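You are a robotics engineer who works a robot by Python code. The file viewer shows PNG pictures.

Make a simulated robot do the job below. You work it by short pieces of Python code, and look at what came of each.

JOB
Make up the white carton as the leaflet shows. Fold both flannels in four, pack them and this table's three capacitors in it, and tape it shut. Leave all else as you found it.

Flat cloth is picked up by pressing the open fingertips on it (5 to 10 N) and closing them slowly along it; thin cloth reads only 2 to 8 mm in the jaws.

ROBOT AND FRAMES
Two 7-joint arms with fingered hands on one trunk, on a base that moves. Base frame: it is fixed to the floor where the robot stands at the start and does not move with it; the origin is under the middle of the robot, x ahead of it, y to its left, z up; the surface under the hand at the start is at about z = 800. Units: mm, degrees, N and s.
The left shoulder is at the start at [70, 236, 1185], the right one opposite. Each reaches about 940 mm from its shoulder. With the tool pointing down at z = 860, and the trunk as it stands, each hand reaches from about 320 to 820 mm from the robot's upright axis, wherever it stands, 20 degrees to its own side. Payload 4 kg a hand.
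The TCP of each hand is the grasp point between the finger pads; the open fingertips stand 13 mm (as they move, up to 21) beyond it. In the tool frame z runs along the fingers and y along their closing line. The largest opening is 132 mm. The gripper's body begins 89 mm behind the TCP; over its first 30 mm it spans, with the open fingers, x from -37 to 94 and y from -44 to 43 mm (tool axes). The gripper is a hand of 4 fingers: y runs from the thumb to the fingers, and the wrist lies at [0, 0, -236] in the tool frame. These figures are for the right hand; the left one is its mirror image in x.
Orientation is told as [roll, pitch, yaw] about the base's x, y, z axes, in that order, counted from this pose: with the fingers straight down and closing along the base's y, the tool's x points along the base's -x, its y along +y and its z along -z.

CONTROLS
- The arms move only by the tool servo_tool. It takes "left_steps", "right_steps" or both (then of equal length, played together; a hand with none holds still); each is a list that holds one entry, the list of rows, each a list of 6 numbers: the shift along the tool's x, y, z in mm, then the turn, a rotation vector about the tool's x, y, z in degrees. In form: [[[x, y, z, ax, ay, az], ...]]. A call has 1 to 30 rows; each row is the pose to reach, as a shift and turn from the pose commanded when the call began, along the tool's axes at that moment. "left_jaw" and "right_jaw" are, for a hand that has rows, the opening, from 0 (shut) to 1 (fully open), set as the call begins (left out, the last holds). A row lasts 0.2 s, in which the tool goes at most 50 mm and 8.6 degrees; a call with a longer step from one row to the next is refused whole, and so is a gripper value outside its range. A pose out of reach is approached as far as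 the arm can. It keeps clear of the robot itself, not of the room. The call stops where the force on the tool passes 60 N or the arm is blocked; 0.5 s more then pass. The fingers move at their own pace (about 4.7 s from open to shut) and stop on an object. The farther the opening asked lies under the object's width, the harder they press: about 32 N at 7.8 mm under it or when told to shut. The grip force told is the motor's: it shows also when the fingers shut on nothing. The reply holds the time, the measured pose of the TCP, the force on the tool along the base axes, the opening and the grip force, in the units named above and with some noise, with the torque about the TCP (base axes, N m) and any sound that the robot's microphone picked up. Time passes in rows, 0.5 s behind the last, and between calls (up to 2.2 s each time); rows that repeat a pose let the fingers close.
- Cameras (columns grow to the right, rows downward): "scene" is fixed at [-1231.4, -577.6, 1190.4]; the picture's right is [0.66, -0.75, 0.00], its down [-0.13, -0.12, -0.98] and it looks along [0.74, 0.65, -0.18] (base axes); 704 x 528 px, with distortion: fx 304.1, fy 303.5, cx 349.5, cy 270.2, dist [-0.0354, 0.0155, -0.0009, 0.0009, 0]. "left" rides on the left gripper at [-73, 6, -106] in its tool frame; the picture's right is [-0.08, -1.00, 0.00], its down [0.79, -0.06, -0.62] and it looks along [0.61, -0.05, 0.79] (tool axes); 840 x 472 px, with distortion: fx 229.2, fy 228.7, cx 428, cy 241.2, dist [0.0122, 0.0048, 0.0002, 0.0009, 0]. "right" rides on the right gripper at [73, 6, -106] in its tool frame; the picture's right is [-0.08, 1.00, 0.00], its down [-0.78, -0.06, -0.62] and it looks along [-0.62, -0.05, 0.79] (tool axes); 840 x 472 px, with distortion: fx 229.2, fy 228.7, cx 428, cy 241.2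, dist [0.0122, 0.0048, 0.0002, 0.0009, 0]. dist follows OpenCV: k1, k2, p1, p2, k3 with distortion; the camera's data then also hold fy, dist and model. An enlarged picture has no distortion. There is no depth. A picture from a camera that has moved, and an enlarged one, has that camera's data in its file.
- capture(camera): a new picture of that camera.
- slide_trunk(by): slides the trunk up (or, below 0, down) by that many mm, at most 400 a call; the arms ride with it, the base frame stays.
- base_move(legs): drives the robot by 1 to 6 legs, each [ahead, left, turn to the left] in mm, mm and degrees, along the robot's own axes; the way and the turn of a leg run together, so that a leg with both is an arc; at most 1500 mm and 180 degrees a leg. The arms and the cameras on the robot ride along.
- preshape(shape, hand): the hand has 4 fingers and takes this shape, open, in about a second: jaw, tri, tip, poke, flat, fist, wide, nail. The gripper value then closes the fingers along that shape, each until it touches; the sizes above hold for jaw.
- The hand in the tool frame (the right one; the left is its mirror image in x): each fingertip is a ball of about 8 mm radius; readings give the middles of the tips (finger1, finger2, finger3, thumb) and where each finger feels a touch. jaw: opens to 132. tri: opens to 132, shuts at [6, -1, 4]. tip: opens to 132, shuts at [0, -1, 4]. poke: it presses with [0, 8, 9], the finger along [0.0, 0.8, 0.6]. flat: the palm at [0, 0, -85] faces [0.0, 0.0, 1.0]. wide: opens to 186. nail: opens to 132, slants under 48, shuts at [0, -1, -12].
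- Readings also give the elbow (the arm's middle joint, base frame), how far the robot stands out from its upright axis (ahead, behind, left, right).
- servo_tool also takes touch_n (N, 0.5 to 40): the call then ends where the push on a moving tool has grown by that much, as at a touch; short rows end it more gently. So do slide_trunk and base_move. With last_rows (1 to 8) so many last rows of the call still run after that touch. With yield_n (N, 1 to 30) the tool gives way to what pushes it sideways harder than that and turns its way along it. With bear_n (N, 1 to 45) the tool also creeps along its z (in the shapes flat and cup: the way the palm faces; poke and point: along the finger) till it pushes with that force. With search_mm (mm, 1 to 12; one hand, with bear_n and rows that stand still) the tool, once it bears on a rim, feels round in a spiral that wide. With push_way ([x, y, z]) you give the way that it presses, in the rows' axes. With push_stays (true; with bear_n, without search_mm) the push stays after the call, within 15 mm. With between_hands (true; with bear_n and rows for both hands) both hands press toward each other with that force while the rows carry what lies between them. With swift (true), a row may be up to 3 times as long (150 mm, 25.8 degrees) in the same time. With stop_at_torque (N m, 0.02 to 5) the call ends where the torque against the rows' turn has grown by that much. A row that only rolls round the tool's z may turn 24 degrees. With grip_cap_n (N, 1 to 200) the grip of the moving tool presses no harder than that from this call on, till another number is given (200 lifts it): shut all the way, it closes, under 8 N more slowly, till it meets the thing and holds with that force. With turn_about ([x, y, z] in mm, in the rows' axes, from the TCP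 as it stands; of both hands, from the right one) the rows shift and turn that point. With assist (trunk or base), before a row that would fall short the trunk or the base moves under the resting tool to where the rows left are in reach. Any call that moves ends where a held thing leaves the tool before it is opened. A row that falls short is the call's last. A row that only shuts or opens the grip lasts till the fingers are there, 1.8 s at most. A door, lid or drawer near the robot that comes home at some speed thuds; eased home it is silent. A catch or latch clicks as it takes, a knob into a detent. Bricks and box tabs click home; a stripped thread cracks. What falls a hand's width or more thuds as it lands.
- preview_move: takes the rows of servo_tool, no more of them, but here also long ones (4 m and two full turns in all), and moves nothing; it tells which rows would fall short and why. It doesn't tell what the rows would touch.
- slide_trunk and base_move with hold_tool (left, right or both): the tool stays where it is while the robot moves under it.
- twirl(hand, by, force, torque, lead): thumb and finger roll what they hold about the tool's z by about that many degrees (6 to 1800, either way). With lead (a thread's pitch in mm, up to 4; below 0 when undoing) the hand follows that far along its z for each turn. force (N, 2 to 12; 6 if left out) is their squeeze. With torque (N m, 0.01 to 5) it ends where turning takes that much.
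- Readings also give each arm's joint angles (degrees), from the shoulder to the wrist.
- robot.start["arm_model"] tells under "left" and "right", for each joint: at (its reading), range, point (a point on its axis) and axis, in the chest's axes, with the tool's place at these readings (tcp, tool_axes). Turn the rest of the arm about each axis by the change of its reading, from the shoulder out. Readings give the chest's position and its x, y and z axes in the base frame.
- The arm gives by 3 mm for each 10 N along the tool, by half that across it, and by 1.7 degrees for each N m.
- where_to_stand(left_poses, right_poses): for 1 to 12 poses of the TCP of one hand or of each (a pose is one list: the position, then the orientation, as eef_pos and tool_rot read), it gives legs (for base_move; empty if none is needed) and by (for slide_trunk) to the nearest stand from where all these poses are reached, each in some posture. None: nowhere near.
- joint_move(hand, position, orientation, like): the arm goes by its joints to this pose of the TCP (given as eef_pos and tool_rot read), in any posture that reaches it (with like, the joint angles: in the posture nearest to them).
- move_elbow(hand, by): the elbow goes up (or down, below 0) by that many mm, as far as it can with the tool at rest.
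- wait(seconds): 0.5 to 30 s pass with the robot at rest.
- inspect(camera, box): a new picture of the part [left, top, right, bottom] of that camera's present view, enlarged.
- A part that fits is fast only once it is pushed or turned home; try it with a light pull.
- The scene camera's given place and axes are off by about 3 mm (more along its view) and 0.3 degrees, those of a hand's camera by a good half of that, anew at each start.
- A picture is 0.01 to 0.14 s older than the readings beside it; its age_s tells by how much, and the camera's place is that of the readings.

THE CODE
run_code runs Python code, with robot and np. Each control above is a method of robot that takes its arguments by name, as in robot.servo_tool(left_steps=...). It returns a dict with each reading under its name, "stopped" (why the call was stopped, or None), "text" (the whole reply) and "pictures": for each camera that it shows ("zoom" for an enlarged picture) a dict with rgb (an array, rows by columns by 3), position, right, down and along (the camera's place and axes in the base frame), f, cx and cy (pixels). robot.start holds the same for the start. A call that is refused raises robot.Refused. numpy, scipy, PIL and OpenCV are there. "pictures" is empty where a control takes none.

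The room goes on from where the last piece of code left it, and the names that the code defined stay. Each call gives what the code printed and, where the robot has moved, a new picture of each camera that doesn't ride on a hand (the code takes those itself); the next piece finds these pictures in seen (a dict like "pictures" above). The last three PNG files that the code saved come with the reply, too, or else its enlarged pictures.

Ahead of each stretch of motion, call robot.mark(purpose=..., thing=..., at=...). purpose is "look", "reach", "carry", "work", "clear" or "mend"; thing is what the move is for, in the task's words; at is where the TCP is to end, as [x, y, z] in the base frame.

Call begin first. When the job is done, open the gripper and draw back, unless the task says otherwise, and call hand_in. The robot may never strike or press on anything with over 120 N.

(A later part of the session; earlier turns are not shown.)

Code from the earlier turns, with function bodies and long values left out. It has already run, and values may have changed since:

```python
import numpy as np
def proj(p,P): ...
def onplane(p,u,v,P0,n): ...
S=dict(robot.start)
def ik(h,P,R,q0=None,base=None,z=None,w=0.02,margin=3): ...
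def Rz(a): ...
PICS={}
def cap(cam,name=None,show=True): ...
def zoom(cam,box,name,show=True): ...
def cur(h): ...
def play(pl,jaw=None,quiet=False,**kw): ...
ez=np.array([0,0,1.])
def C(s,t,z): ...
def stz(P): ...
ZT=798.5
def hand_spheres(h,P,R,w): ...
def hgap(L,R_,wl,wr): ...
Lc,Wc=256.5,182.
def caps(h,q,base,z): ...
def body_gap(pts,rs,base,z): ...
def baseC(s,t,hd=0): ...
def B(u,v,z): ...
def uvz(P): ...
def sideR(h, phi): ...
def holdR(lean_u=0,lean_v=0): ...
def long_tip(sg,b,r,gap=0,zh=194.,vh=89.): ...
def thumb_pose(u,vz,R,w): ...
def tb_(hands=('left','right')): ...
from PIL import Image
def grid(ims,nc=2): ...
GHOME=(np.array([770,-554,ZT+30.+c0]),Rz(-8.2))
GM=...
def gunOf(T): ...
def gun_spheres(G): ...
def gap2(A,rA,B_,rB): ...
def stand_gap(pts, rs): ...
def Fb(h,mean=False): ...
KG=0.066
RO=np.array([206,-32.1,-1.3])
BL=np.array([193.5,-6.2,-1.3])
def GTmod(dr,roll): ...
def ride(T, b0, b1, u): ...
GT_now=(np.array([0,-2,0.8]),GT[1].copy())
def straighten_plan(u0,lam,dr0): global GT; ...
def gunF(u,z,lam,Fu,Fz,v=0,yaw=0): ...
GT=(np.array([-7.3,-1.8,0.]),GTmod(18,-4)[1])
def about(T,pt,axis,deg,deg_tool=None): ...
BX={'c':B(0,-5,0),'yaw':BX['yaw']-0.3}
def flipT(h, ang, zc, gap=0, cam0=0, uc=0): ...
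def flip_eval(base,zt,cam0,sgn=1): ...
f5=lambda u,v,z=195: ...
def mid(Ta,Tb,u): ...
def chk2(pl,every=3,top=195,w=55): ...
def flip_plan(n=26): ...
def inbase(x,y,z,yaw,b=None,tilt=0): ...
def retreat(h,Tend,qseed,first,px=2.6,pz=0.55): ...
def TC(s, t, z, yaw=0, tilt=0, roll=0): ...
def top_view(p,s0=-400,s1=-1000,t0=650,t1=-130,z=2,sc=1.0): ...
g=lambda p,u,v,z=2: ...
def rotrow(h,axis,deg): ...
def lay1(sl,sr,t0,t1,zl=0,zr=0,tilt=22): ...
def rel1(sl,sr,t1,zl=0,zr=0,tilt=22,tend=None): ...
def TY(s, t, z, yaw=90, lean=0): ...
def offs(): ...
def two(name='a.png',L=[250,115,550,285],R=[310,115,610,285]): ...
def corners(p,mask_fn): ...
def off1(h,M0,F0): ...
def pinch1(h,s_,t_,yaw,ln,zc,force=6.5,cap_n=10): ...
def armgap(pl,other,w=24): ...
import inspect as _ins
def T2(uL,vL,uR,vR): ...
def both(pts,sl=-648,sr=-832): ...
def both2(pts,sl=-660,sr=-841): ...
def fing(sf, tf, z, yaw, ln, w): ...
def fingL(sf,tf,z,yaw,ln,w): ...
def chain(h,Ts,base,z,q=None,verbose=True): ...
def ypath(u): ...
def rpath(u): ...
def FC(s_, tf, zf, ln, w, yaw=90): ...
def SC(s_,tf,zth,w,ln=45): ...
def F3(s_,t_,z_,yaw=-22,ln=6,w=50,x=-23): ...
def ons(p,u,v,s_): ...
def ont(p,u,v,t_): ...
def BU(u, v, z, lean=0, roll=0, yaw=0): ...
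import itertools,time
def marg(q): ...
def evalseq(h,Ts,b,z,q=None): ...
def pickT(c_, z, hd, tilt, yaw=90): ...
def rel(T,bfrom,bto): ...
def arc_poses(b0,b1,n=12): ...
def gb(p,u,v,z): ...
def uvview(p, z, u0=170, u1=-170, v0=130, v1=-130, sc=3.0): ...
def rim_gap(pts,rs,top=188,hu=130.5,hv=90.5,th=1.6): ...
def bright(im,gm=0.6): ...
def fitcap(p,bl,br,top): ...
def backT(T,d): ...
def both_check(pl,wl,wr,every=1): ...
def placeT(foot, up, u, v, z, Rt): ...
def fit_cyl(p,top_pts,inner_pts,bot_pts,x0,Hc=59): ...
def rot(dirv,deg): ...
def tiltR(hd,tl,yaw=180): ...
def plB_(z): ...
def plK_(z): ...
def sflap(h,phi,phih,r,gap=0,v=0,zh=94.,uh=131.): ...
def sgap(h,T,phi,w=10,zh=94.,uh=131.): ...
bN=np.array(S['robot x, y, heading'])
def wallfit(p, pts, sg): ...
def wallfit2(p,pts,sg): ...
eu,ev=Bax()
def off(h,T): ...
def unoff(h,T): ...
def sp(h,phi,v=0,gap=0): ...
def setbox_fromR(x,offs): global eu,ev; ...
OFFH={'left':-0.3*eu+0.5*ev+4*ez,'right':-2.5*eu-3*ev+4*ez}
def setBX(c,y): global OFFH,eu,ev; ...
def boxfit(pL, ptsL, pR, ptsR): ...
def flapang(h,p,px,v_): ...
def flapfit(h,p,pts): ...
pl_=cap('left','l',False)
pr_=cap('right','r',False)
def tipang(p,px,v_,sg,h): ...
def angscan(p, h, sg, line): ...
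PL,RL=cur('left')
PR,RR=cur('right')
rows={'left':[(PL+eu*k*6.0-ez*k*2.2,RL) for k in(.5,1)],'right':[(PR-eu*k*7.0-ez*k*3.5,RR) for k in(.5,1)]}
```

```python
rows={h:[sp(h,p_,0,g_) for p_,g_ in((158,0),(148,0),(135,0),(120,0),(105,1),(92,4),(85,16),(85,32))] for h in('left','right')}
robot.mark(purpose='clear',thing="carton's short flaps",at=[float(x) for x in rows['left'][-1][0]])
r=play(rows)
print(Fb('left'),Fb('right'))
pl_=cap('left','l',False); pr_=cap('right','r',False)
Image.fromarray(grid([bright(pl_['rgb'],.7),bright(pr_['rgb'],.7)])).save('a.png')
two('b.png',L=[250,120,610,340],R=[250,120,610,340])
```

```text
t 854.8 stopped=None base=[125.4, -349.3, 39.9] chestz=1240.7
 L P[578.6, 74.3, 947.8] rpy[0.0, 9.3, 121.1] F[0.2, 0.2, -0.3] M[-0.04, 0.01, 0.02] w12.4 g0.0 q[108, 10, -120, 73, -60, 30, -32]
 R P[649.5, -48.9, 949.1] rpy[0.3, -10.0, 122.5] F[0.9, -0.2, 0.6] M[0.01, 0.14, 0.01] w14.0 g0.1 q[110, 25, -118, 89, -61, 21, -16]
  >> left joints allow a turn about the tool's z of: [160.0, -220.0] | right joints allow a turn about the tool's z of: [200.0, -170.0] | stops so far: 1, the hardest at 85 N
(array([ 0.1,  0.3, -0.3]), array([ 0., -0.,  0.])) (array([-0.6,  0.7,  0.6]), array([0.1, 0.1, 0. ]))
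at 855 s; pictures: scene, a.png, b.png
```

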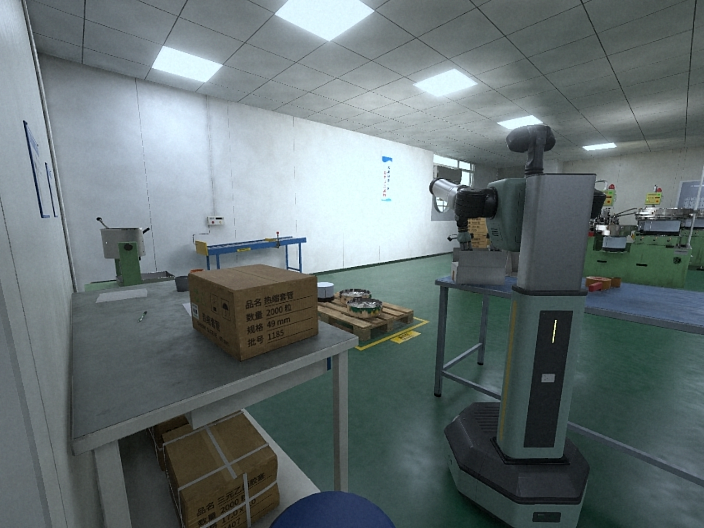

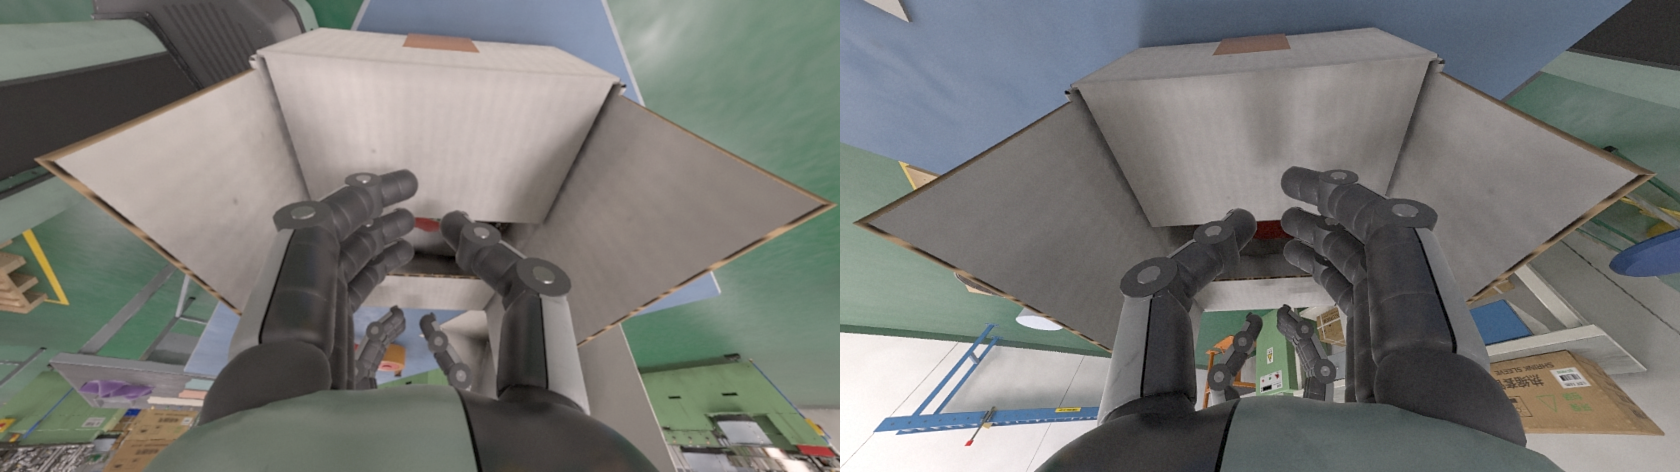

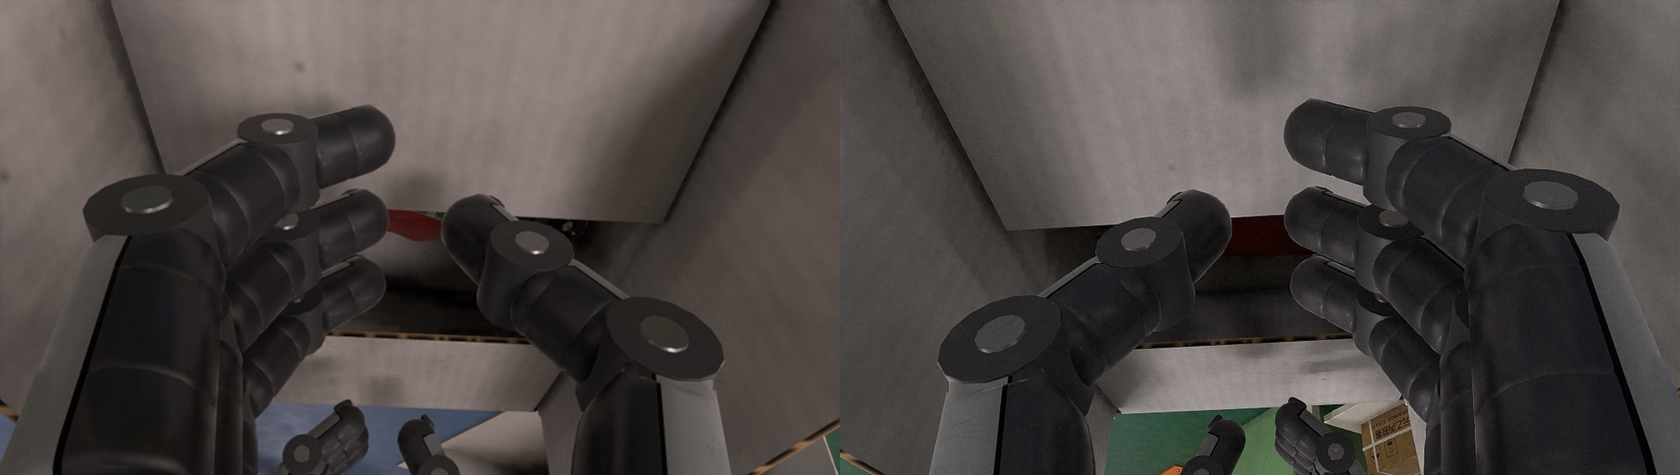

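```python
a,b=PICS['a'],PICS['b']
print('L own',flapfit('left',a,[(87,(665,222))]),'R own',flapfit('right',b,[(87,(167,231))]))
def angline(p,h,sg,pxs):
    o=[]
    for px in pxs:
        best=None
        for a_ in np.arange(65,110,.5):
            A=np.radians(a_); P=proj(p,np.array([B(sg*(131-91*np.sin(A)+1.5*np.cos(A)),v_,94+91*np.cos(A)+1.5*np.sin(A))+OFFH[h] for v_ in np.linspace(-87,87,200)]))
            d=np.linalg.norm(P-px,axis=1).min()
            if best is None or d<best[0]: best=(round(d,1),a_)
        o.append(best)
    return o
print('R tip in left cam',angline(a,'left',-1,[(340,337),(520,343)]),'L tip in right cam',angline(b,'right',1,[(290,348),(500,340)]))
print('L tip in own',angline(a,'left',1,[(420,211),(600,220)]),'R tip in own',angline(b,'right',-1,[(220,228),(420,215)]))
x,e=boxfit(pl_,[(132,92,1.5,553,46),(132,-92,1.5,319,28)],pr_,[(-132,-92,1.5,533,28),(-132,92,1.5,300,47)]); print(x,e)
for nm,p,h,px,u_ in(('near',pl_,'left',(35,159),126),('far',pl_,'left',(836,204),126),('far',pr_,'right',(14,223),-126),('near',pr_,'right',(817,174),-126)):
    print(nm,uvz(onplane(p,*px,B(u_,0,0)+OFFH[h],eu)-OFFH[h]).round(1))
```

```text
L own (array([85.5,  4.3]), array([-0., -0.])) R own (array([80.3,  0.1]), array([-0., -0.]))
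R tip in left cam [(np.float64(0.6), np.float64(83.5)), (np.float64(0.7), np.float64(84.0))] L tip in right cam [(np.float64(1.0), np.float64(81.0)), (np.float64(0.7), np.float64(80.5))]
L tip in own [(np.float64(0.4), np.float64(84.0)), (np.float64(1.0), np.float64(85.0))] R tip in own [(np.float64(0.6), np.float64(80.0)), (np.float64(0.4), np.float64(80.5))]
[ 0.6 -0.2  0.2] [ 1.4  3.7 -1.5  1.5  1.4  1.3 -0.8  3.7]
near [126.  -92.7 189.9]
far [126.   99.7 187.3]
far [-126.    93.5  195. ]
near [-126.   -90.4  195.3]
at 855 s; pictures: none, as the robot has not moved
```

```python
def zat(p,px,u_,h): return uvz(onplane(p,*px,B(u_,0,0)+OFFH[h]*[1,1,0],eu)).round(1)
print('left cam: R hinge',zat(a,(365,404),-131,'left'),zat(a,(535,411),-131,'left'),'R tip',zat(a,(340,337),-41,'left'),zat(a,(520,343),-41,'left'))
print('right cam: L hinge',zat(b,(280,413),131,'right'),zat(b,(565,403),131,'right'),'L tip',zat(b,(290,348),41,'right'),zat(b,(500,340),41,'right'))
print('left own tip',zat(a,(420,211),41,'left'),zat(a,(600,220),41,'left'),'right own tip',zat(b,(220,228),-41,'right'),zat(b,(420,215),-41,'right'))
c=zoom('left',[500,60,680,240],'c',False); d=zoom('right',[180,60,360,240],'d',False)
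Image.fromarray(grid([bright(c['rgb'],.7),bright(d['rgb'],.7)])).save('a.png')
```

```text
left cam: R hinge [-131.3  -21.4   99. ] [-131.3   86.3   98.8] R tip [-41.3 -31.5 109.9] [-41.3  55.4 108.4]
right cam: L hinge [128.5  91.5 103.3] [128.5 -87.4 105.5] L tip [ 38.5  60.6 113.5] [ 38.5 -40.3 115. ]
left own tip [ 40.7   0.8 109.2] [ 40.7  66.7 108.4] right own tip [-43.5  65.1 114.3] [-43.5  -7.  113.7]
at 855 s; pictures: a.png
```

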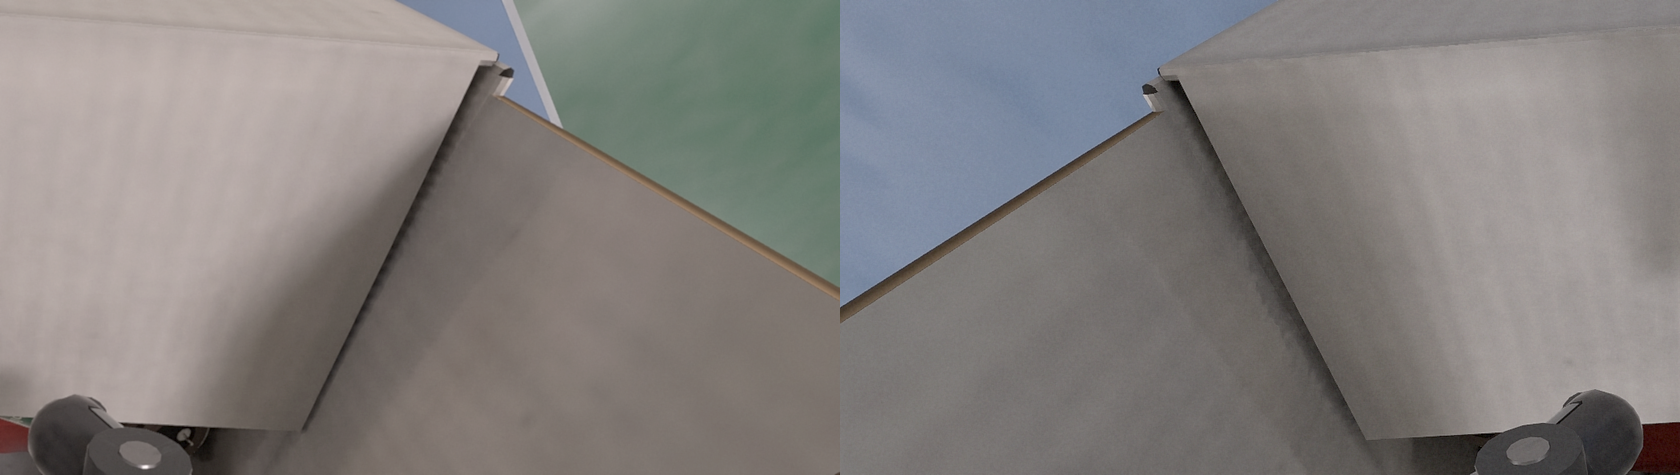

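```python
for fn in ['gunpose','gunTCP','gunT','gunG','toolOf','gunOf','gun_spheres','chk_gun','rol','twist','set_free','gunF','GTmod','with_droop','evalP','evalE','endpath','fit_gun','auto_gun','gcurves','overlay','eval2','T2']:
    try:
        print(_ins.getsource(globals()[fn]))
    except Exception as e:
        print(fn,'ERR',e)
print('GM',GM,'RO',RO,'BL',BL,'GHOME',GHOME,'GT',GT)
```

```text
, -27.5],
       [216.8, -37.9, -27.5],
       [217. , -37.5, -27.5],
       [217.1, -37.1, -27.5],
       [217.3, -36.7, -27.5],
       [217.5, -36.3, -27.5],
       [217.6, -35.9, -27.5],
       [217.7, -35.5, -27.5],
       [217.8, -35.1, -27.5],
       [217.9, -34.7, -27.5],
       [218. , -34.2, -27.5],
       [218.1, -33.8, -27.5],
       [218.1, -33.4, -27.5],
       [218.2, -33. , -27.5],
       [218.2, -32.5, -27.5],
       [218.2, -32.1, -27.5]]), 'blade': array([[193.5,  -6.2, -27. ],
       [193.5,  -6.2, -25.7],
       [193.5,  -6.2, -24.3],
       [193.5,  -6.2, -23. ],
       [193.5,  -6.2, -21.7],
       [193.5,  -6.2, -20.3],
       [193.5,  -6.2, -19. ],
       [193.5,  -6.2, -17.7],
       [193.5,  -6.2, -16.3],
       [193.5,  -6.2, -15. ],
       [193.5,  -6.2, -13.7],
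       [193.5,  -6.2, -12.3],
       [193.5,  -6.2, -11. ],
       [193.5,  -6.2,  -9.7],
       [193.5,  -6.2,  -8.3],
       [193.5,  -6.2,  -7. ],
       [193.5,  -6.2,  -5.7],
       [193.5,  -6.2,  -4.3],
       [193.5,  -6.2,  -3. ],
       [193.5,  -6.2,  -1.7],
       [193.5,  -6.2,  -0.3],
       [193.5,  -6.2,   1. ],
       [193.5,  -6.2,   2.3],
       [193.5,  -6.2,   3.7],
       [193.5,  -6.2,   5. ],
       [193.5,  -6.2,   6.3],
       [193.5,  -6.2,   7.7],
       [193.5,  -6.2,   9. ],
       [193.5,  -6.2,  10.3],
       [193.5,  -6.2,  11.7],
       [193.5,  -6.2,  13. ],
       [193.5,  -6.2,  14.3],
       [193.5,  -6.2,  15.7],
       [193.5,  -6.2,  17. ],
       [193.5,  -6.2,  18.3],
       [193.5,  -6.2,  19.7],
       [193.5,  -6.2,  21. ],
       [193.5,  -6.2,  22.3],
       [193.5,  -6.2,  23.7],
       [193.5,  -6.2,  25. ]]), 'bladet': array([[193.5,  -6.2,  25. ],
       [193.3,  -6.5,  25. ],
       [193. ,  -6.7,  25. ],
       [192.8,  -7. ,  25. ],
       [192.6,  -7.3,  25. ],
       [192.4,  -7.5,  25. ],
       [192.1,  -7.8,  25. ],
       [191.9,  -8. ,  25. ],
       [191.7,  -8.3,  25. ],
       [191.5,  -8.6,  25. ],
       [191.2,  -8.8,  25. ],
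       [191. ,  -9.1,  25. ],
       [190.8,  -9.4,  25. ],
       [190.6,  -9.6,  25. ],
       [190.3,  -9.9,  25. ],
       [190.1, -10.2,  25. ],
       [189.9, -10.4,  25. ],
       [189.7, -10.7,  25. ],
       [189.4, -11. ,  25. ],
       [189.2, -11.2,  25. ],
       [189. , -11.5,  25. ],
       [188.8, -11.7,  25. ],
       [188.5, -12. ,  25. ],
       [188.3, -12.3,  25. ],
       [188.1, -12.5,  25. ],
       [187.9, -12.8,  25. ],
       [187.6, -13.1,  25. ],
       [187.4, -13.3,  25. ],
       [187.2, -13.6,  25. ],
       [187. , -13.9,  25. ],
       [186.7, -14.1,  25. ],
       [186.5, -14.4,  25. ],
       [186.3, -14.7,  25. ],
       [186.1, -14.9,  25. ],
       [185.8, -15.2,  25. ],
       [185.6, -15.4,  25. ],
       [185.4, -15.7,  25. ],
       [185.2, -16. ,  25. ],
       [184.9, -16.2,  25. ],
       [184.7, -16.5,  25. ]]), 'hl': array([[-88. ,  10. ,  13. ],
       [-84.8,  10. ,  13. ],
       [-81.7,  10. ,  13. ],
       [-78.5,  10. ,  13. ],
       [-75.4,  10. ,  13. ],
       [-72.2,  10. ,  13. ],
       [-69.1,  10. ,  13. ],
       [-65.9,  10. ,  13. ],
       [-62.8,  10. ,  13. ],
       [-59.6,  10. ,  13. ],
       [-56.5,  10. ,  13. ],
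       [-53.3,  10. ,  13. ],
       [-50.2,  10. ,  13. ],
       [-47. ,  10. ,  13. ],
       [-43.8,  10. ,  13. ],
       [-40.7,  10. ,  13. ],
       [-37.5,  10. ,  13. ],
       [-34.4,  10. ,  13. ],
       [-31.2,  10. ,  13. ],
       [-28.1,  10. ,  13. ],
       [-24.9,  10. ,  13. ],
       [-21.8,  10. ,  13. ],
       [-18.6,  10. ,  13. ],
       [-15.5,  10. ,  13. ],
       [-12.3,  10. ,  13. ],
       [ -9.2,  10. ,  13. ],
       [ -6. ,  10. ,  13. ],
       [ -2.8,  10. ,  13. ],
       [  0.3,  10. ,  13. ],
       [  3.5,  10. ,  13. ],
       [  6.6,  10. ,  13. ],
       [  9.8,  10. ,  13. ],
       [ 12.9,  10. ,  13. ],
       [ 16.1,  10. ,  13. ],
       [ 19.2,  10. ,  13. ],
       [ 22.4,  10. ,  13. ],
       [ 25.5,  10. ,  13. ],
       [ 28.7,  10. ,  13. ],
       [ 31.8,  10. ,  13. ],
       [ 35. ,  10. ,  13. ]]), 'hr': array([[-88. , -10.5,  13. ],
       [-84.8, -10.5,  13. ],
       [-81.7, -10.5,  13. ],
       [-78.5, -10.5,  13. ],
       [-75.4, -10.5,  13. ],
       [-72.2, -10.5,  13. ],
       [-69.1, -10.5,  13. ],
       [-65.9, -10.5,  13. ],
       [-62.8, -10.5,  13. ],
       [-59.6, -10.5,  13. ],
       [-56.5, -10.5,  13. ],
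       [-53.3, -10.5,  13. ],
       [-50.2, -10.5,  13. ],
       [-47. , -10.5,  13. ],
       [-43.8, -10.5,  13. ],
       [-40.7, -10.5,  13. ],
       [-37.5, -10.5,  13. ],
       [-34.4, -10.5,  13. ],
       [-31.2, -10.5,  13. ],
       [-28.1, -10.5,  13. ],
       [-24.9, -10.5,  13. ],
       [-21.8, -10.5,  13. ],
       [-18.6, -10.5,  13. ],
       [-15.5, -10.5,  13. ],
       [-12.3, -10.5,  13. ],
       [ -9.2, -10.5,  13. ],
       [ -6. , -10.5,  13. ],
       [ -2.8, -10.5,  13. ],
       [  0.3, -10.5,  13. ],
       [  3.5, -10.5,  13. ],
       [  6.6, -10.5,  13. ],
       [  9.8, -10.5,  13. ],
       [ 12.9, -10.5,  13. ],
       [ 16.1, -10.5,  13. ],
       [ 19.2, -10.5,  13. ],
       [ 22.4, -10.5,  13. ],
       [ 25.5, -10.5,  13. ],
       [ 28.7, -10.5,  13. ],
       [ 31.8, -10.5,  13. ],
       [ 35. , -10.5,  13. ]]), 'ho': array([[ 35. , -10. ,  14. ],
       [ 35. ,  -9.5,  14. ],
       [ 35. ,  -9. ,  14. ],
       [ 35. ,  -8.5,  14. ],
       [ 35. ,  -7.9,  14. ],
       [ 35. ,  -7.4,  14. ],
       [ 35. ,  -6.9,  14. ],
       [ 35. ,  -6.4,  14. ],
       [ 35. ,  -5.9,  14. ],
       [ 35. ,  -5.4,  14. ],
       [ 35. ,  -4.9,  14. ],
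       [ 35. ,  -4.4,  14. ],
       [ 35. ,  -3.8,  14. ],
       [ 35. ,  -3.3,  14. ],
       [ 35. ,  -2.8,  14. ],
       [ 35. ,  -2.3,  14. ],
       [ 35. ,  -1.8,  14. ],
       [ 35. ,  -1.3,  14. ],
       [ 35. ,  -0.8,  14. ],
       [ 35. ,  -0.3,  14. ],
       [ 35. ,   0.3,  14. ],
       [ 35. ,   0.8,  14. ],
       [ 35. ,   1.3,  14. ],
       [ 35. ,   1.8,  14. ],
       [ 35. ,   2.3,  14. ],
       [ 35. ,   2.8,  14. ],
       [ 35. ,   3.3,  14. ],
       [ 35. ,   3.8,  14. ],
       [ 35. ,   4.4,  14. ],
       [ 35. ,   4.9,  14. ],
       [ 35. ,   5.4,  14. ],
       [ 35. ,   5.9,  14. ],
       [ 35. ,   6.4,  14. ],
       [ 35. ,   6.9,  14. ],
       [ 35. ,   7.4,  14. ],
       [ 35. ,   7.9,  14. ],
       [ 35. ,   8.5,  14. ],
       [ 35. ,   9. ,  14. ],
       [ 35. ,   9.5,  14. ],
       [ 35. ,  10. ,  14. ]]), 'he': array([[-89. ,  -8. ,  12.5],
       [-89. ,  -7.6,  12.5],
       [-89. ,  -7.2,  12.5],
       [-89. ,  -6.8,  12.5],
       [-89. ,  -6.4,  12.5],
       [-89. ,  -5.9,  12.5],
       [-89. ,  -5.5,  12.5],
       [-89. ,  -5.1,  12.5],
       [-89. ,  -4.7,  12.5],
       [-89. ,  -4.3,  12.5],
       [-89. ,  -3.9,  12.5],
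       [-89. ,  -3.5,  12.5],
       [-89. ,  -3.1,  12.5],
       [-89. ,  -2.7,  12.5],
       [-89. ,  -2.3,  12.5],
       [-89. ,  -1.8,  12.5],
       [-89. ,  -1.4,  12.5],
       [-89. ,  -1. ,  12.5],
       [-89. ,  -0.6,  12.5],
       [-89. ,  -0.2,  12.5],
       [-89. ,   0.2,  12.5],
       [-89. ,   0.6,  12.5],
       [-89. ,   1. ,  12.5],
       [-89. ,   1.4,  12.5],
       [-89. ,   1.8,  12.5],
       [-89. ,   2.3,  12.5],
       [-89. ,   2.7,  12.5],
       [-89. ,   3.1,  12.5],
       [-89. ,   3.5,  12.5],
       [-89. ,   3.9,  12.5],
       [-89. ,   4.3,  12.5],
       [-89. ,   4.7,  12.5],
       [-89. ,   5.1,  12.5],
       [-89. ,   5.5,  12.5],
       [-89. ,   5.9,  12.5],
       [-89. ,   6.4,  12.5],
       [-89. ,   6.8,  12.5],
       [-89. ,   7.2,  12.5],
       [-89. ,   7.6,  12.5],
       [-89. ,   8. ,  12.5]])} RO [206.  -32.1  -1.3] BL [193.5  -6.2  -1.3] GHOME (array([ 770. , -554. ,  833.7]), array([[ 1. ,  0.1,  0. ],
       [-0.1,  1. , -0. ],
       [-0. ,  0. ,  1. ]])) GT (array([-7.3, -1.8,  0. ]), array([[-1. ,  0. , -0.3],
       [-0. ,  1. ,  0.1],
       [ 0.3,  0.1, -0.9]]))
at 855 s; pictures: none, as the robot has not moved
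```

```python
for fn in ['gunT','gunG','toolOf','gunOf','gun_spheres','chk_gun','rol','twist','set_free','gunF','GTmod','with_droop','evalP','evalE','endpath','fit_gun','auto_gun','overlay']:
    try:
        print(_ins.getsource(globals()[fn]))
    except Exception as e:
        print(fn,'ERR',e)
for k,v in GM.items(): print(k,v.min(0).round(1),v.max(0).round(1))
```

```text
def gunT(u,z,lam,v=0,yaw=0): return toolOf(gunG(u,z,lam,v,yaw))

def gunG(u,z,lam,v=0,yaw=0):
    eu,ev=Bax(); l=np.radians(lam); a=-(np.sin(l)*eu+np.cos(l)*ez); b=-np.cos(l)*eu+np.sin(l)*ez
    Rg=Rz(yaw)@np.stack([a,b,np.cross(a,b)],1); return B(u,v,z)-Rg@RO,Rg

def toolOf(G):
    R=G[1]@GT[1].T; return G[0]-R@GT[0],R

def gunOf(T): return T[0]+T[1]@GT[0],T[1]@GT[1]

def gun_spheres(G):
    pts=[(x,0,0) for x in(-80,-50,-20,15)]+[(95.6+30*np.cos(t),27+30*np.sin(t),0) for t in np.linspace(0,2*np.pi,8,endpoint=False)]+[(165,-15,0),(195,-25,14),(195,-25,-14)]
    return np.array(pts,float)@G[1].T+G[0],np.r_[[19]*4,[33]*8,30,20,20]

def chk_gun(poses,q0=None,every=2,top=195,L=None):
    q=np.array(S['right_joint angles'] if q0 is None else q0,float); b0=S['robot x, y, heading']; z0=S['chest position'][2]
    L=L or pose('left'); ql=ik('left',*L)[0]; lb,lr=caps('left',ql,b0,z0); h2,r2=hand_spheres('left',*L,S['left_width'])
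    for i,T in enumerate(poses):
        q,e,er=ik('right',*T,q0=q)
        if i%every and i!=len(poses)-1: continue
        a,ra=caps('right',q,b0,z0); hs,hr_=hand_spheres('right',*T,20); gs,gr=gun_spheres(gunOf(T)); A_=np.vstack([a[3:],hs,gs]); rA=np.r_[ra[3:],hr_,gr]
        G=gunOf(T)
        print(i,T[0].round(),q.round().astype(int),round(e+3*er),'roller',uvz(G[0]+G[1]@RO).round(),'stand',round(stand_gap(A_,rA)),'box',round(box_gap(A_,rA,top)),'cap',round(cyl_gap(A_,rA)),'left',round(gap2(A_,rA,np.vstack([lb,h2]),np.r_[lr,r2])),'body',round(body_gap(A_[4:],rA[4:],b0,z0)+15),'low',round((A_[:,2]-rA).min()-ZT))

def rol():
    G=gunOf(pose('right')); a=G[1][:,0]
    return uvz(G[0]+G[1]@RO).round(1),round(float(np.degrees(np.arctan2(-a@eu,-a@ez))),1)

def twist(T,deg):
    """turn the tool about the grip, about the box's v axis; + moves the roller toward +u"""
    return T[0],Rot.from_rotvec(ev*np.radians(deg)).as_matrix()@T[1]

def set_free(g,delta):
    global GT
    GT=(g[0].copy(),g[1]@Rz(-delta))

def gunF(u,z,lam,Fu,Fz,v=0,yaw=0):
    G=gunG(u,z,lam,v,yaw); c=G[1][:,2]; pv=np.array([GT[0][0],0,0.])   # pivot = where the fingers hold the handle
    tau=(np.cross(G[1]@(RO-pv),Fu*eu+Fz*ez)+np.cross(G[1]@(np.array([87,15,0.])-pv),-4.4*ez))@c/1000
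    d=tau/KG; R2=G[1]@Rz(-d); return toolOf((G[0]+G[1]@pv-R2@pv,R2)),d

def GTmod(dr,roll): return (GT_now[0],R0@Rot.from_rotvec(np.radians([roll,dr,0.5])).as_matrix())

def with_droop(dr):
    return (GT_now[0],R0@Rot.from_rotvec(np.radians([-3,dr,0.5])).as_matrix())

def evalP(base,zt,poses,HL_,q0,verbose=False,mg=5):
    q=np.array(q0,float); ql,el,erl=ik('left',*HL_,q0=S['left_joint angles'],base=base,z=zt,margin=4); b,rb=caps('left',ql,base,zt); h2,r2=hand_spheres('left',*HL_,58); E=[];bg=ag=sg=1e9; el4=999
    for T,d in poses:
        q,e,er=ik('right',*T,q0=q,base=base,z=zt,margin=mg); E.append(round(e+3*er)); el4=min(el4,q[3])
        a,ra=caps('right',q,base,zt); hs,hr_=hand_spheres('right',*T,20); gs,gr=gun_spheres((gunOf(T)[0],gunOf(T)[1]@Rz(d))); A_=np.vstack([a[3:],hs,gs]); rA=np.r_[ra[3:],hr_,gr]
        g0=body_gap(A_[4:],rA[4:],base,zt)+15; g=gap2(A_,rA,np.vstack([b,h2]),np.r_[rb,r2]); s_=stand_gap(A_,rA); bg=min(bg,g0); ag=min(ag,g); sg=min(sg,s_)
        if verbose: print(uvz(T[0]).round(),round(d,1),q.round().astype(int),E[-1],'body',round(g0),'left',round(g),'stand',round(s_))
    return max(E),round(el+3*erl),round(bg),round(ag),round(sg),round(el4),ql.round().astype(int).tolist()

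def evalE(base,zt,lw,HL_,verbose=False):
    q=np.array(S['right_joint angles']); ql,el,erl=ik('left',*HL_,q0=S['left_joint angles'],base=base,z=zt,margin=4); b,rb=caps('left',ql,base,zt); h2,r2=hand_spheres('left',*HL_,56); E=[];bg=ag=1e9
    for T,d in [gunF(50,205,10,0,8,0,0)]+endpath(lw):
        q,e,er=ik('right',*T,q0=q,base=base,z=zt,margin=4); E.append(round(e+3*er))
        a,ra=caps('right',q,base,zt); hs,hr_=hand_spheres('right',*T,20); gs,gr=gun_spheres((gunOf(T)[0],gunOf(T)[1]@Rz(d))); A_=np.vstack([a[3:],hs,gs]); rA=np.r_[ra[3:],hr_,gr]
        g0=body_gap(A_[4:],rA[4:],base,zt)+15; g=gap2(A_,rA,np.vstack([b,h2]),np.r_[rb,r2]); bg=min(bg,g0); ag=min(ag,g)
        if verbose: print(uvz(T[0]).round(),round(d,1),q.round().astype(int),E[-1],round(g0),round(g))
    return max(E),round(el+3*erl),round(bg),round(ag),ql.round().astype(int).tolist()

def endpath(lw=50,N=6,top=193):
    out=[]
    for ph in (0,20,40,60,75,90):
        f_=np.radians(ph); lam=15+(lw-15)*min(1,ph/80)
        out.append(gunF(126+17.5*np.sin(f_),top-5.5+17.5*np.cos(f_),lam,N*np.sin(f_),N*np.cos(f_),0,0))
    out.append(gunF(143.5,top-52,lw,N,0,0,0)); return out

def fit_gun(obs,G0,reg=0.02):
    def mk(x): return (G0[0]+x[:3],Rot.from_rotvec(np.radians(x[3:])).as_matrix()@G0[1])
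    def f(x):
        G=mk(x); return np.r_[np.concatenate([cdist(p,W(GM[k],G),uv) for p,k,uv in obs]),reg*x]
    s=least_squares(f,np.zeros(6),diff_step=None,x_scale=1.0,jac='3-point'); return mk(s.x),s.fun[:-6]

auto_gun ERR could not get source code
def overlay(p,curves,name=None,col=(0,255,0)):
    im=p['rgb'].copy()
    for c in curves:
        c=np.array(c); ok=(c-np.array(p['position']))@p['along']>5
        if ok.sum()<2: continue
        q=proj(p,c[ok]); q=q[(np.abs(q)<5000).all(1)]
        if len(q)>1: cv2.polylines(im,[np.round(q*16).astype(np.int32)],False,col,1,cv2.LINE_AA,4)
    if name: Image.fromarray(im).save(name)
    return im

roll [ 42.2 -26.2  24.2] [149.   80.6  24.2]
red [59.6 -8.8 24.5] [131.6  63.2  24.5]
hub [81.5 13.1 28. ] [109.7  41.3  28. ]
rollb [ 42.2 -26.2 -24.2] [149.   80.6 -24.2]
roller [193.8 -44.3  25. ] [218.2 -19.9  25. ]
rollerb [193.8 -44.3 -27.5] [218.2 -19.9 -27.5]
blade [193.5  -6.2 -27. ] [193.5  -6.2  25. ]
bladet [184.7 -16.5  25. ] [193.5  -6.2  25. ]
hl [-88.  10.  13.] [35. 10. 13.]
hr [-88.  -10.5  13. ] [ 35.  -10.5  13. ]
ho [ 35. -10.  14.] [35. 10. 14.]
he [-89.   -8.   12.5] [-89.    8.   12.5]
at 855 s; pictures: none, as the robot has not moved
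```

```python
print(KG,GT_now[0]); GT_last=GT
BXsave=(BX['c'].copy(),BX['yaw'])
GT=(np.array([-3.,-1.,0.]),GTmod(5,0)[1]); print(GT[1].round(2))
TOP=100.
def posesA(top=TOP): return [gunF(-146,top-56,-26,-5.8,0),gunF(-146,top-10,-24,-5.8,0),gunF(-140,top+4,-18,-3.5,2),gunF(-130,top+14,-6,-1.5,.5),gunF(-112,top+13.5,2,0,6),gunF(-60,top+13,4,0,7),gunF(-15,top+13,5,0,7)]
def posesB(top=TOP): return [gunF(-15,top+13,5,0,7),gunF(50,top+13,10,0,7),gunF(110,top+13,20,0,6),gunF(138,top+13,32,0,0),gunF(153,top+5,46,0,0),gunF(146,top-13,55,5,0),gunF(146,top-54,55,5,0),gunF(146,top-40,30,3,0)]
def HA(u=80): return (B(u,0,TOP+14),holdR(0,0))
def HB(u=50): return (B(u,112,TOP+14),holdR(0,4))
def evalP2(base,zt,poses,HL_,q0,wl=58):
    q=np.array(q0,float); ql,el,erl=ik('left',*HL_,q0=[105,20,-120,90,-55,20,-30],base=base,z=zt,margin=4); b,rb=caps('left',ql,base,zt); h2,r2=hand_spheres('left',*HL_,wl); E=[];bg=ag=sg=lo=1e9
    for T,d in poses:
        q,e,er=ik('right',*T,q0=q,base=base,z=zt,margin=5); E.append(round(e+3*er))
        a,ra=caps('right',q,base,zt); hs,hr_=hand_spheres('right',*T,20); gs,gr=gun_spheres((gunOf(T)[0],gunOf(T)[1]@Rz(d))); A_=np.vstack([a[3:],hs,gs]); rA=np.r_[ra[3:],hr_,gr]
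        bg=min(bg,body_gap(A_[4:],rA[4:],base,zt)+15); ag=min(ag,gap2(A_,rA,np.vstack([b,h2]),np.r_[rb,r2])); sg=min(sg,stand_gap(A_,rA)); lo=min(lo,(a[:,2]-ra).min()-ZT)
    return (max(E),round(el+3*erl),round(bg),round(ag),round(sg),round(lo)),q
T,d=posesA()[0]; print(uvz(T[0]),d)
for q0 in ([40,20,0,90,0,0,0],[60,40,-40,100,-30,0,0],[20,20,20,100,60,0,60]):
    print(ik('right',*T,q0=q0,base=baseC(160,-475,-13),z=1145))
```

```text
0.066 [ 0.  -2.   0.8]
[[-1.   0.  -0.1]
 [ 0.   1.   0. ]
 [ 0.1 -0.  -1. ]]
[-267.2   -1.   217.1] 17.00267833162712
(array([ 28.6,  -8.4,   1. ,  97.7, -63.3, -30. , 161.5]), np.float64(0.017394861822397217), np.float64(0.013081818945188775))
(array([  68.8,   38.8,  -81.3,  102.9,   -0.4,   -8. , -152.9]), np.float64(0.007862122439004521), np.float64(0.00982821512204284))
(array([ 30. ,   2.9, -10.8,  99.2, -53.3, -23. , 169. ]), np.float64(0.01507023357362521), np.float64(0.014762416005706581))
at 855 s; pictures: none, as the robot has not moved
```

```python
for k,v in list(globals().items()):
    if k.startswith('_'): continue
    try:
        arr=np.array(v,float)
        if arr.shape==(7,) and np.abs(arr).max()>20: print(k,arr.round().astype(int).tolist())
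        elif arr.ndim==2 and arr.shape[1]==7 and arr.shape[0]<60 and np.abs(arr).max()>20: print(k,arr.shape,arr[[0,len(arr)//2,-1]].round().astype(int).tolist())
    except Exception: pass
```

```text
q [113, 69, -142, 51, -54, 46, -141]
qL [135, 48, -128, 109, -79, 26, -37]
qR [141, 56, -130, 120, -81, 26, -71]
Q (15, 7) [[72, 5, -26, 53, -74, -9, 169], [64, 26, -26, 89, -81, -5, 169], [29, 7, -4, 118, -70, -24, 158]]
Q2 (2, 7) [[115, 47, -140, 77, -19, 60, -120], [103, 44, -137, 76, -13, 52, -120], [103, 44, -137, 76, -13, 52, -120]]
qs [108, 26, -122, 118, -62, 3, -10]
ql [127, 52, -132, 99, -75, 26, 12]
es_ [0, 0, 0, 1, 21, 0, 3]
q0 [20, 20, 20, 100, 60, 0, 60]
Q0 (10, 7) [[122, 57, -137, 80, -39, 64, -135], [95, 60, -114, 83, -16, 63, -120], [72, 54, -96, 80, 2, 63, -111]]
q2 [147, 38, -122, 116, -76, 44, 31]
qe [71, 31, -59, 87, -33, -15, 157]
qr [71, -3, -31, 87, -76, -31, 157]
qh [104, 29, -113, 60, -63, 15, 25]
q1 [51, 1, -4, 75, -69, -19, 168]
qa [97, 23, -116, 47, -58, 19, 21]
zr [21, 20, 18, 16, 16, 16, 16]
qpre [111, 61, -141, 56, -49, 7, -132]
qm [122, 70, -137, 92, -65, 16, -102]
at 855 s; pictures: none, as the robot has not moved
```

```python
t0=time.time()
def relstand(ds,dt,hd): c_=stz(BX['c']); return baseC(c_[0]+ds,c_[1]+dt,hd)
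res={}
for yaw in (39,47):
    setBX(C(278,52,0),yaw)
    PA=posesA(); PB=posesB()
    for z in (1150,1220):
        for (s_,t_,hd) in [(160,-475,-13),(120,-450,-13),(200,-480,-20),(120,-500,-20),(160,-450,0),(240,-565,-7),(200,-530,-13),(280,-560,-20)]:
            o,q=evalP2(baseC(s_,t_,hd),z,PA,HA(),[30,5,-10,100,-60,-25,160]); print('A',yaw,z,(s_,t_,hd),o,q.round().astype(int).tolist())
print(time.time()-t0)
setBX(*BXsave)
```

```text
A 39 1150 (160, -475, -13) (0, 0, 120, 19, 74, 21) [35, -4, -40, 122, -31, -58, 127]
A 39 1150 (120, -450, -13) (0, 0, 123, 19, 74, 6) [38, -3, -52, 122, -14, -62, 122]
A 39 1150 (200, -480, -20) (0, 0, 131, 19, 74, 35) [37, -5, -39, 118, -40, -51, 134]
A 39 1150 (120, -500, -20) (0, 3, 144, 19, 74, 51) [43, -10, -52, 108, -20, -52, 126]
A 39 1150 (160, -450, 0) (11, 0, 80, 19, 74, -10) [24, -2, -29, 136, -33, -68, 123]
A 39 1150 (240, -565, -7) (0, 0, 182, 19, 74, 47) [40, 8, -24, 115, -45, -44, 139]
A 39 1150 (200, -530, -13) (0, 0, 156, 19, 74, 44) [40, 0, -34, 115, -38, -49, 134]
A 39 1150 (280, -560, -20) (0, 0, 185, 19, 74, 67) [45, 1, -31, 106, -46, -36, 137]
A 39 1220 (160, -475, -13) (0, 0, 78, 19, 74, 53) [23, -2, -44, 121, -16, -50, 109]
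A 39 1220 (120, -450, -13) (0, 0, 68, 19, 74, 54) [23, -3, -54, 121, -1, -53, 100]
A 39 1220 (200, -480, -20) (0, 0, 86, 19, 74, 61) [25, -3, -41, 118, -29, -45, 117]
A 39 1220 (120, -500, -20) (0, 0, 102, 19, 74, 84) [31, -9, -54, 107, -11, -45, 110]
A 39 1220 (160, -450, 0) (0, 0, 29, 19, 74, 24) [7, -3, -32, 134, -11, -56, 93]
A 39 1220 (240, -565, -7) (0, 0, 147, 19, 74, 76) [29, 8, -25, 114, -35, -39, 125]
A 39 1220 (200, -530, -13) (0, 0, 116, 19, 74, 71) [28, 1, -36, 114, -28, -43, 118]
A 39 1220 (280, -560, -20) (0, 0, 163, 19, 74, 103) [37, 5, -35, 105, -36, -31, 128]
A 47 1150 (160, -475, -13) (0, 0, 139, 19, 43, 37) [38, -3, -34, 118, -47, -47, 138]
A 47 1150 (120, -450, -13) (0, 0, 125, 19, 43, 33) [36, -6, -41, 119, -39, -53, 134]
A 47 1150 (200, -480, -20) (0, 0, 147, 19, 43, 46) [40, -5, -34, 114, -51, -40, 140]
A 47 1150 (120, -500, -20) (0, 0, 150, 19, 43, 63) [43, -11, -44, 105, -36, -43, 131]
A 47 1150 (160, -450, 0) (6, 0, 87, 19, 43, 4) [26, -12, -12, 132, -72, -59, 143]
A 47 1150 (240, -565, -7) (0, 0, 203, 19, 43, 63) [43, 10, -22, 110, -52, -32, 142]
A 47 1150 (200, -530, -13) (0, 0, 172, 19, 43, 56) [42, 1, -30, 110, -49, -38, 138]
A 47 1150 (280, -560, -20) (3, 0, 247, 19, 43, 146) [61, 17, -50, 102, -34, -16, 152]
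A 47 1220 (160, -475, -13) (0, 0, 96, 19, 43, 63) [26, -2, -36, 117, -36, -42, 122]
A 47 1220 (120, -450, -13) (0, 0, 78, 19, 43, 58) [24, -4, -43, 119, -27, -47, 115]
A 47 1220 (200, -480, -20) (0, 0, 109, 19, 43, 74) [29, -3, -36, 113, -43, -36, 126]
A 47 1220 (120, -500, -20) (0, 0, 116, 19, 43, 93) [33, -9, -47, 104, -28, -38, 119]
A 47 1220 (160, -450, 0) (0, 0, 77, 19, 43, 36) [15, 3, -24, 132, -39, -49, 122]
A 47 1220 (240, -565, -7) (0, 0, 183, 19, 43, 100) [35, 13, -26, 110, -42, -28, 132]
A 47 1220 (200, -530, -13) (0, 0, 141, 19, 43, 87) [33, 3, -32, 109, -40, -34, 127]
A 47 1220 (280, -560, -20) (44, 0, 129, 19, 43, 99) [31, -18, -7, 96, -66, -36, 112]
6.016318321228027
at 855 s; pictures: none, as the robot has not moved
```

```python
t0=time.time(); out=[]
for yaw in (28,39,50):
    setBX(C(278,55,0),yaw)
    PA=posesA(); PB=posesB()
    for z in (1180,1240):
        for s_ in (240,320,400):
            for t_ in (-540,-610):
                for hd in (-10,-25):
                    b=baseC(s_,t_,hd)
                    oa,q=evalP2(b,z,PA[::2],HA(),[30,5,-10,100,-60,-25,160])
                    if oa[0]>40: continue
                    ob,q2=evalP2(b,z,PB,HB(),q)
                    out.append((yaw,z,s_,t_,hd,oa,ob,q2.round().astype(int).tolist()))
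setBX(*BXsave); print(time.time()-t0,len(out))
out.sort(key=lambda o:o[5][0]+o[6][0]+o[5][1]+o[6][1]+max(0,40-o[6][2])+max(0,20-o[6][5]))
for o in out[:22]: print(o)
```

```text
22.82336115837097 52
(28, 1180, 400, -610, -25, (0, 0, 247, 19, 119, 160), (0, 0, 83, -18, 190, 147), [75, 2, -102, 110, 28, -56, 110])
(39, 1180, 240, -610, -10, (0, 0, 195, 19, 71, 90), (0, 0, 82, -23, 175, 76), [67, 1, -98, 110, 36, -58, 95])
(39, 1180, 320, -610, -10, (0, 0, 238, 19, 71, 115), (0, 0, 88, -20, 175, 84), [51, 14, -83, 121, 28, -52, 83])
(39, 1240, 240, -610, -10, (0, 0, 184, 19, 71, 129), (0, 0, 80, -15, 175, 108), [40, 0, -85, 106, 36, -43, 69])
(39, 1240, 320, -610, -10, (0, 0, 255, 19, 71, 182), (0, 0, 88, -14, 175, 118), [43, 14, -85, 116, 32, -43, 76])
(28, 1240, 400, -610, -25, (2, 0, 249, 19, 119, 183), (0, 0, 83, -11, 190, 150), [63, 2, -103, 105, 37, -48, 96])
(28, 1180, 320, -540, -10, (0, 0, 148, 19, 119, 37), (0, 0, 37, -4, 190, 35), [33, -7, -85, 117, 69, -49, 31])
(28, 1240, 320, -610, -10, (0, 0, 159, 19, 119, 97), (0, 8, 84, -46, 190, 86), [31, -1, -77, 105, 45, -41, 54])
(28, 1180, 320, -610, -10, (0, 0, 185, 19, 119, 67), (0, 9, 106, -49, 190, 61), [67, 1, -100, 109, 54, -64, 82])
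(28, 1240, 320, -610, -25, (0, 0, 176, 19, 119, 140), (9, 0, 45, -8, 190, 85), [24, -14, -75, 97, 28, -35, 54])
(28, 1180, 320, -610, -25, (0, 0, 186, 19, 119, 100), (18, 0, 61, -16, 190, 47), [30, -16, -75, 100, 29, -44, 55])
(39, 1180, 400, -540, -25, (0, 0, 262, 19, 71, 182), (0, 0, 22, 27, 175, 68), [52, 17, -87, 130, 18, -48, 90])
(28, 1240, 400, -610, -10, (0, 0, 195, 19, 119, 109), (0, 21, 67, -56, 190, 65), [23, 8, -65, 116, 32, -40, 54])
(28, 1180, 400, -610, -10, (0, 0, 214, 19, 119, 75), (0, 22, 114, -55, 190, 58), [45, 13, -79, 120, 42, -54, 66])
(28, 1240, 240, -610, -10, (0, 0, 141, 19, 119, 101), (23, 0, 80, -27, 190, 100), [32, -14, -81, 92, 48, -39, 53])
(28, 1180, 400, -540, -25, (0, 0, 171, 19, 119, 65), (0, 0, 15, 27, 190, 48), [47, 2, -91, 121, 45, -55, 65])
(39, 1180, 240, -540, -10, (0, 0, 153, 19, 71, 53), (0, 0, 15, 24, 175, 41), [44, -5, -93, 117, 58, -55, 52])
(28, 1240, 400, -540, -25, (0, 0, 148, 19, 119, 97), (0, 0, 13, 27, 190, 58), [20, 2, -77, 118, 31, -40, 50])
(50, 1240, 320, -540, -10, (0, 0, 264, 19, 29, 182), (0, 0, 13, 27, 162, 60), [27, 26, -75, 133, 16, -37, 73])
(28, 1180, 240, -610, -10, (0, 0, 173, 19, 119, 74), (27, 2, 107, -30, 190, 74), [41, -15, -82, 95, 52, -49, 54])
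(28, 1180, 400, -540, -10, (0, 0, 185, 19, 119, 46), (0, 0, 30, -8, 190, 0), [23, 4, -74, 130, 56, -49, 31])
(39, 1180, 320, -610, -25, (32, 0, 251, 19, 71, 186), (0, 0, 57, 21, 175, 150), [77, 0, -103, 111, 21, -49, 117])
at 855 s; pictures: none, as the robot has not moved
```

```python
GT=GT_last
OFFH={'left':-0.3*eu+0.5*ev+3.5*ez,'right':-2.5*eu-3*ev+8*ez}
O0={h:[OFFH[h]@eu,OFFH[h]@ev,OFFH[h][2]] for h in OFFH}
def lgap(h,T,w,b,sg,zh=97.5,detail=False):
    c,rr=hand_spheres(h,*T,w); q=np.array([uvz(x) for x in c]); a_=np.radians(b); o=np.array([sg*90.5,zh]); d=np.array([-sg*np.sin(a_),np.cos(a_)])
    k=np.clip((q[:,1:]-o)@d,0,91); e=np.linalg.norm(q[:,1:]-o-k[:,None]*d,axis=1); e=np.hypot(e,np.maximum(np.abs(q[:,0])-126,0))-rr-1.5; i=e.argmin()
    return (e[i],k[i],i) if detail else e[i]
def fine_spheres(h,P,R,w):
    return hand_spheres(h,P,R,w)
from scipy.optimize import brentq
wR=80; uR=-33
def Rpose(vf,zf,lam,w=wR,u=uR):
    R=holdR(0,-lam); return B(u,vf,zf)-R@np.array([0,w/2+8,5.]),R
for b,lam,zf in [(-4,35,104),(0,35,103),(10,35,102),(20,35,101),(30,34,101),(40,31,104),(50,25,108),(60,18,112),(70,11,113),(80,5,112),(90,0,109)]:
    vs=np.arange(70,-90,-0.5); 
    for vf in vs:
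        T=Rpose(vf,zf,lam); th=uvz(T[0]+T[1]@np.array([0,-10-wR/2,4]))
        g_,k_,i_=lgap('right',T,wR,b,1,detail=True)
        if vf<40 and g_<=0 and i_>=len(hand_spheres('right',*T,wR)[1])-9: break
    print(b,'vf',vf,'thumb',th.round(),'contact r',round(k_),i_,'near flap gap',round(lgap('right',T,wR,-2,-1)))
print(len(hand_spheres('right',*T,wR)[1]))
```

```text
-4 vf 39.5 thumb [-33. 119. 161.] contact r 91 36 near flap gap 67
0 vf 39.5 thumb [-33. 119. 160.] contact r 91 36 near flap gap 67
10 vf 26.5 thumb [-33. 106. 159.] contact r 91 36 near flap gap 54
20 vf 10.0 thumb [-33.  90. 158.] contact r 91 36 near flap gap 38
30 vf -9.0 thumb [-33.  72. 157.] contact r 83 35 near flap gap 24
40 vf -28.5 thumb [-33.  55. 155.] contact r 78 34 near flap gap 16
50 vf -45.5 thumb [-33.  43. 150.] contact r 70 33 near flap gap 10
60 vf -62.0 thumb [-33.  31. 143.] contact r 74 33 near flap gap 0
70 vf -73.0 thumb [-33.  23. 133.] contact r 75 33 near flap gap -5
80 vf -86.0 thumb [-33.  12. 122.] contact r 82 33 near flap gap -12
90 vf -89.5 thumb [-33.   9. 110.] contact r 82 33 near flap gap -12
41
at 855 s; pictures: none, as the robot has not moved
```

```python
def Rfar(b,r_,lam,extra=0,w=wR,u=uR):
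    R=holdR(0,-lam)
    fn=lambda gp: lgap('right',thumb_pose(u,long_tip(1,b,r_,gp,97.5,90.5),R,w),w,b,1)
    gp=brentq(fn,-6,45); return thumb_pose(u,long_tip(1,b,r_,gp+extra,97.5,90.5),R,w)
def fingpos(T,w=wR): return uvz(T[0]+T[1]@np.array([0,w/2+8,5.]))
farS=[]
for b,lam,zf in [(-4,35,103),(0,35,103),(10,35,102.5),(20,35,102),(30,33,102),(38,30,104)]:
    r_=brentq(lambda r: fingpos(Rfar(b,r,lam))[2]-zf,30,85); farS.append((b,r_,lam))
farS+=[(48,60,25),(58,57,18),(68,54,11),(78,52,5),(86,50,1),(90,50,0)]
Lc=(B(131,-14,109.3),sideR('left',92.5))
for b,r_,lam in farS:
    T=Rfar(b,r_,lam); th=uvz(T[0]+T[1]@np.array([0,-10-wR/2,4]))
    print(b,round(r_),lam,'thumb',th.round(),'fingers',fingpos(T).round(),'near',round(lgap('right',T,wR,-2,-1)),'hands',round(hgap(Lc,T,70,wR)),'left vs far flap',round(lgap('left',Lc,70,b,1)))
print('left vs near',lgap('left',Lc,70,-2,-1))
bN=np.array(S['robot x, y, heading'])
print(chain('right',[off('right',Rfar(*s_)) for s_ in farS[::3]],bN,1240)); print(chain('left',[off('left',Lc)],bN,1240))
```

```text
Traceback (most recent call last):
  File "code509", line 9, in <module>
    r_=brentq(lambda r: fingpos(Rfar(b,r,lam))[2]-zf,30,85); farS.append((b,r_,lam))
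  File "code509", line 9, in <lambda>
    r_=brentq(lambda r: fingpos(Rfar(b,r,lam))[2]-zf,30,85); farS.append((b,r_,lam))
                                ~~~~^^^^^^^^^
  File "code509", line 5, in Rfar
    gp=brentq(fn,-6,45); return thumb_pose(u,long_tip(1,b,r_,gp+extra,97.5,90.5),R,w)
ValueError: f(a) and f(b) must have different signs
at 855 s; pictures: none, as the robot has not moved
```

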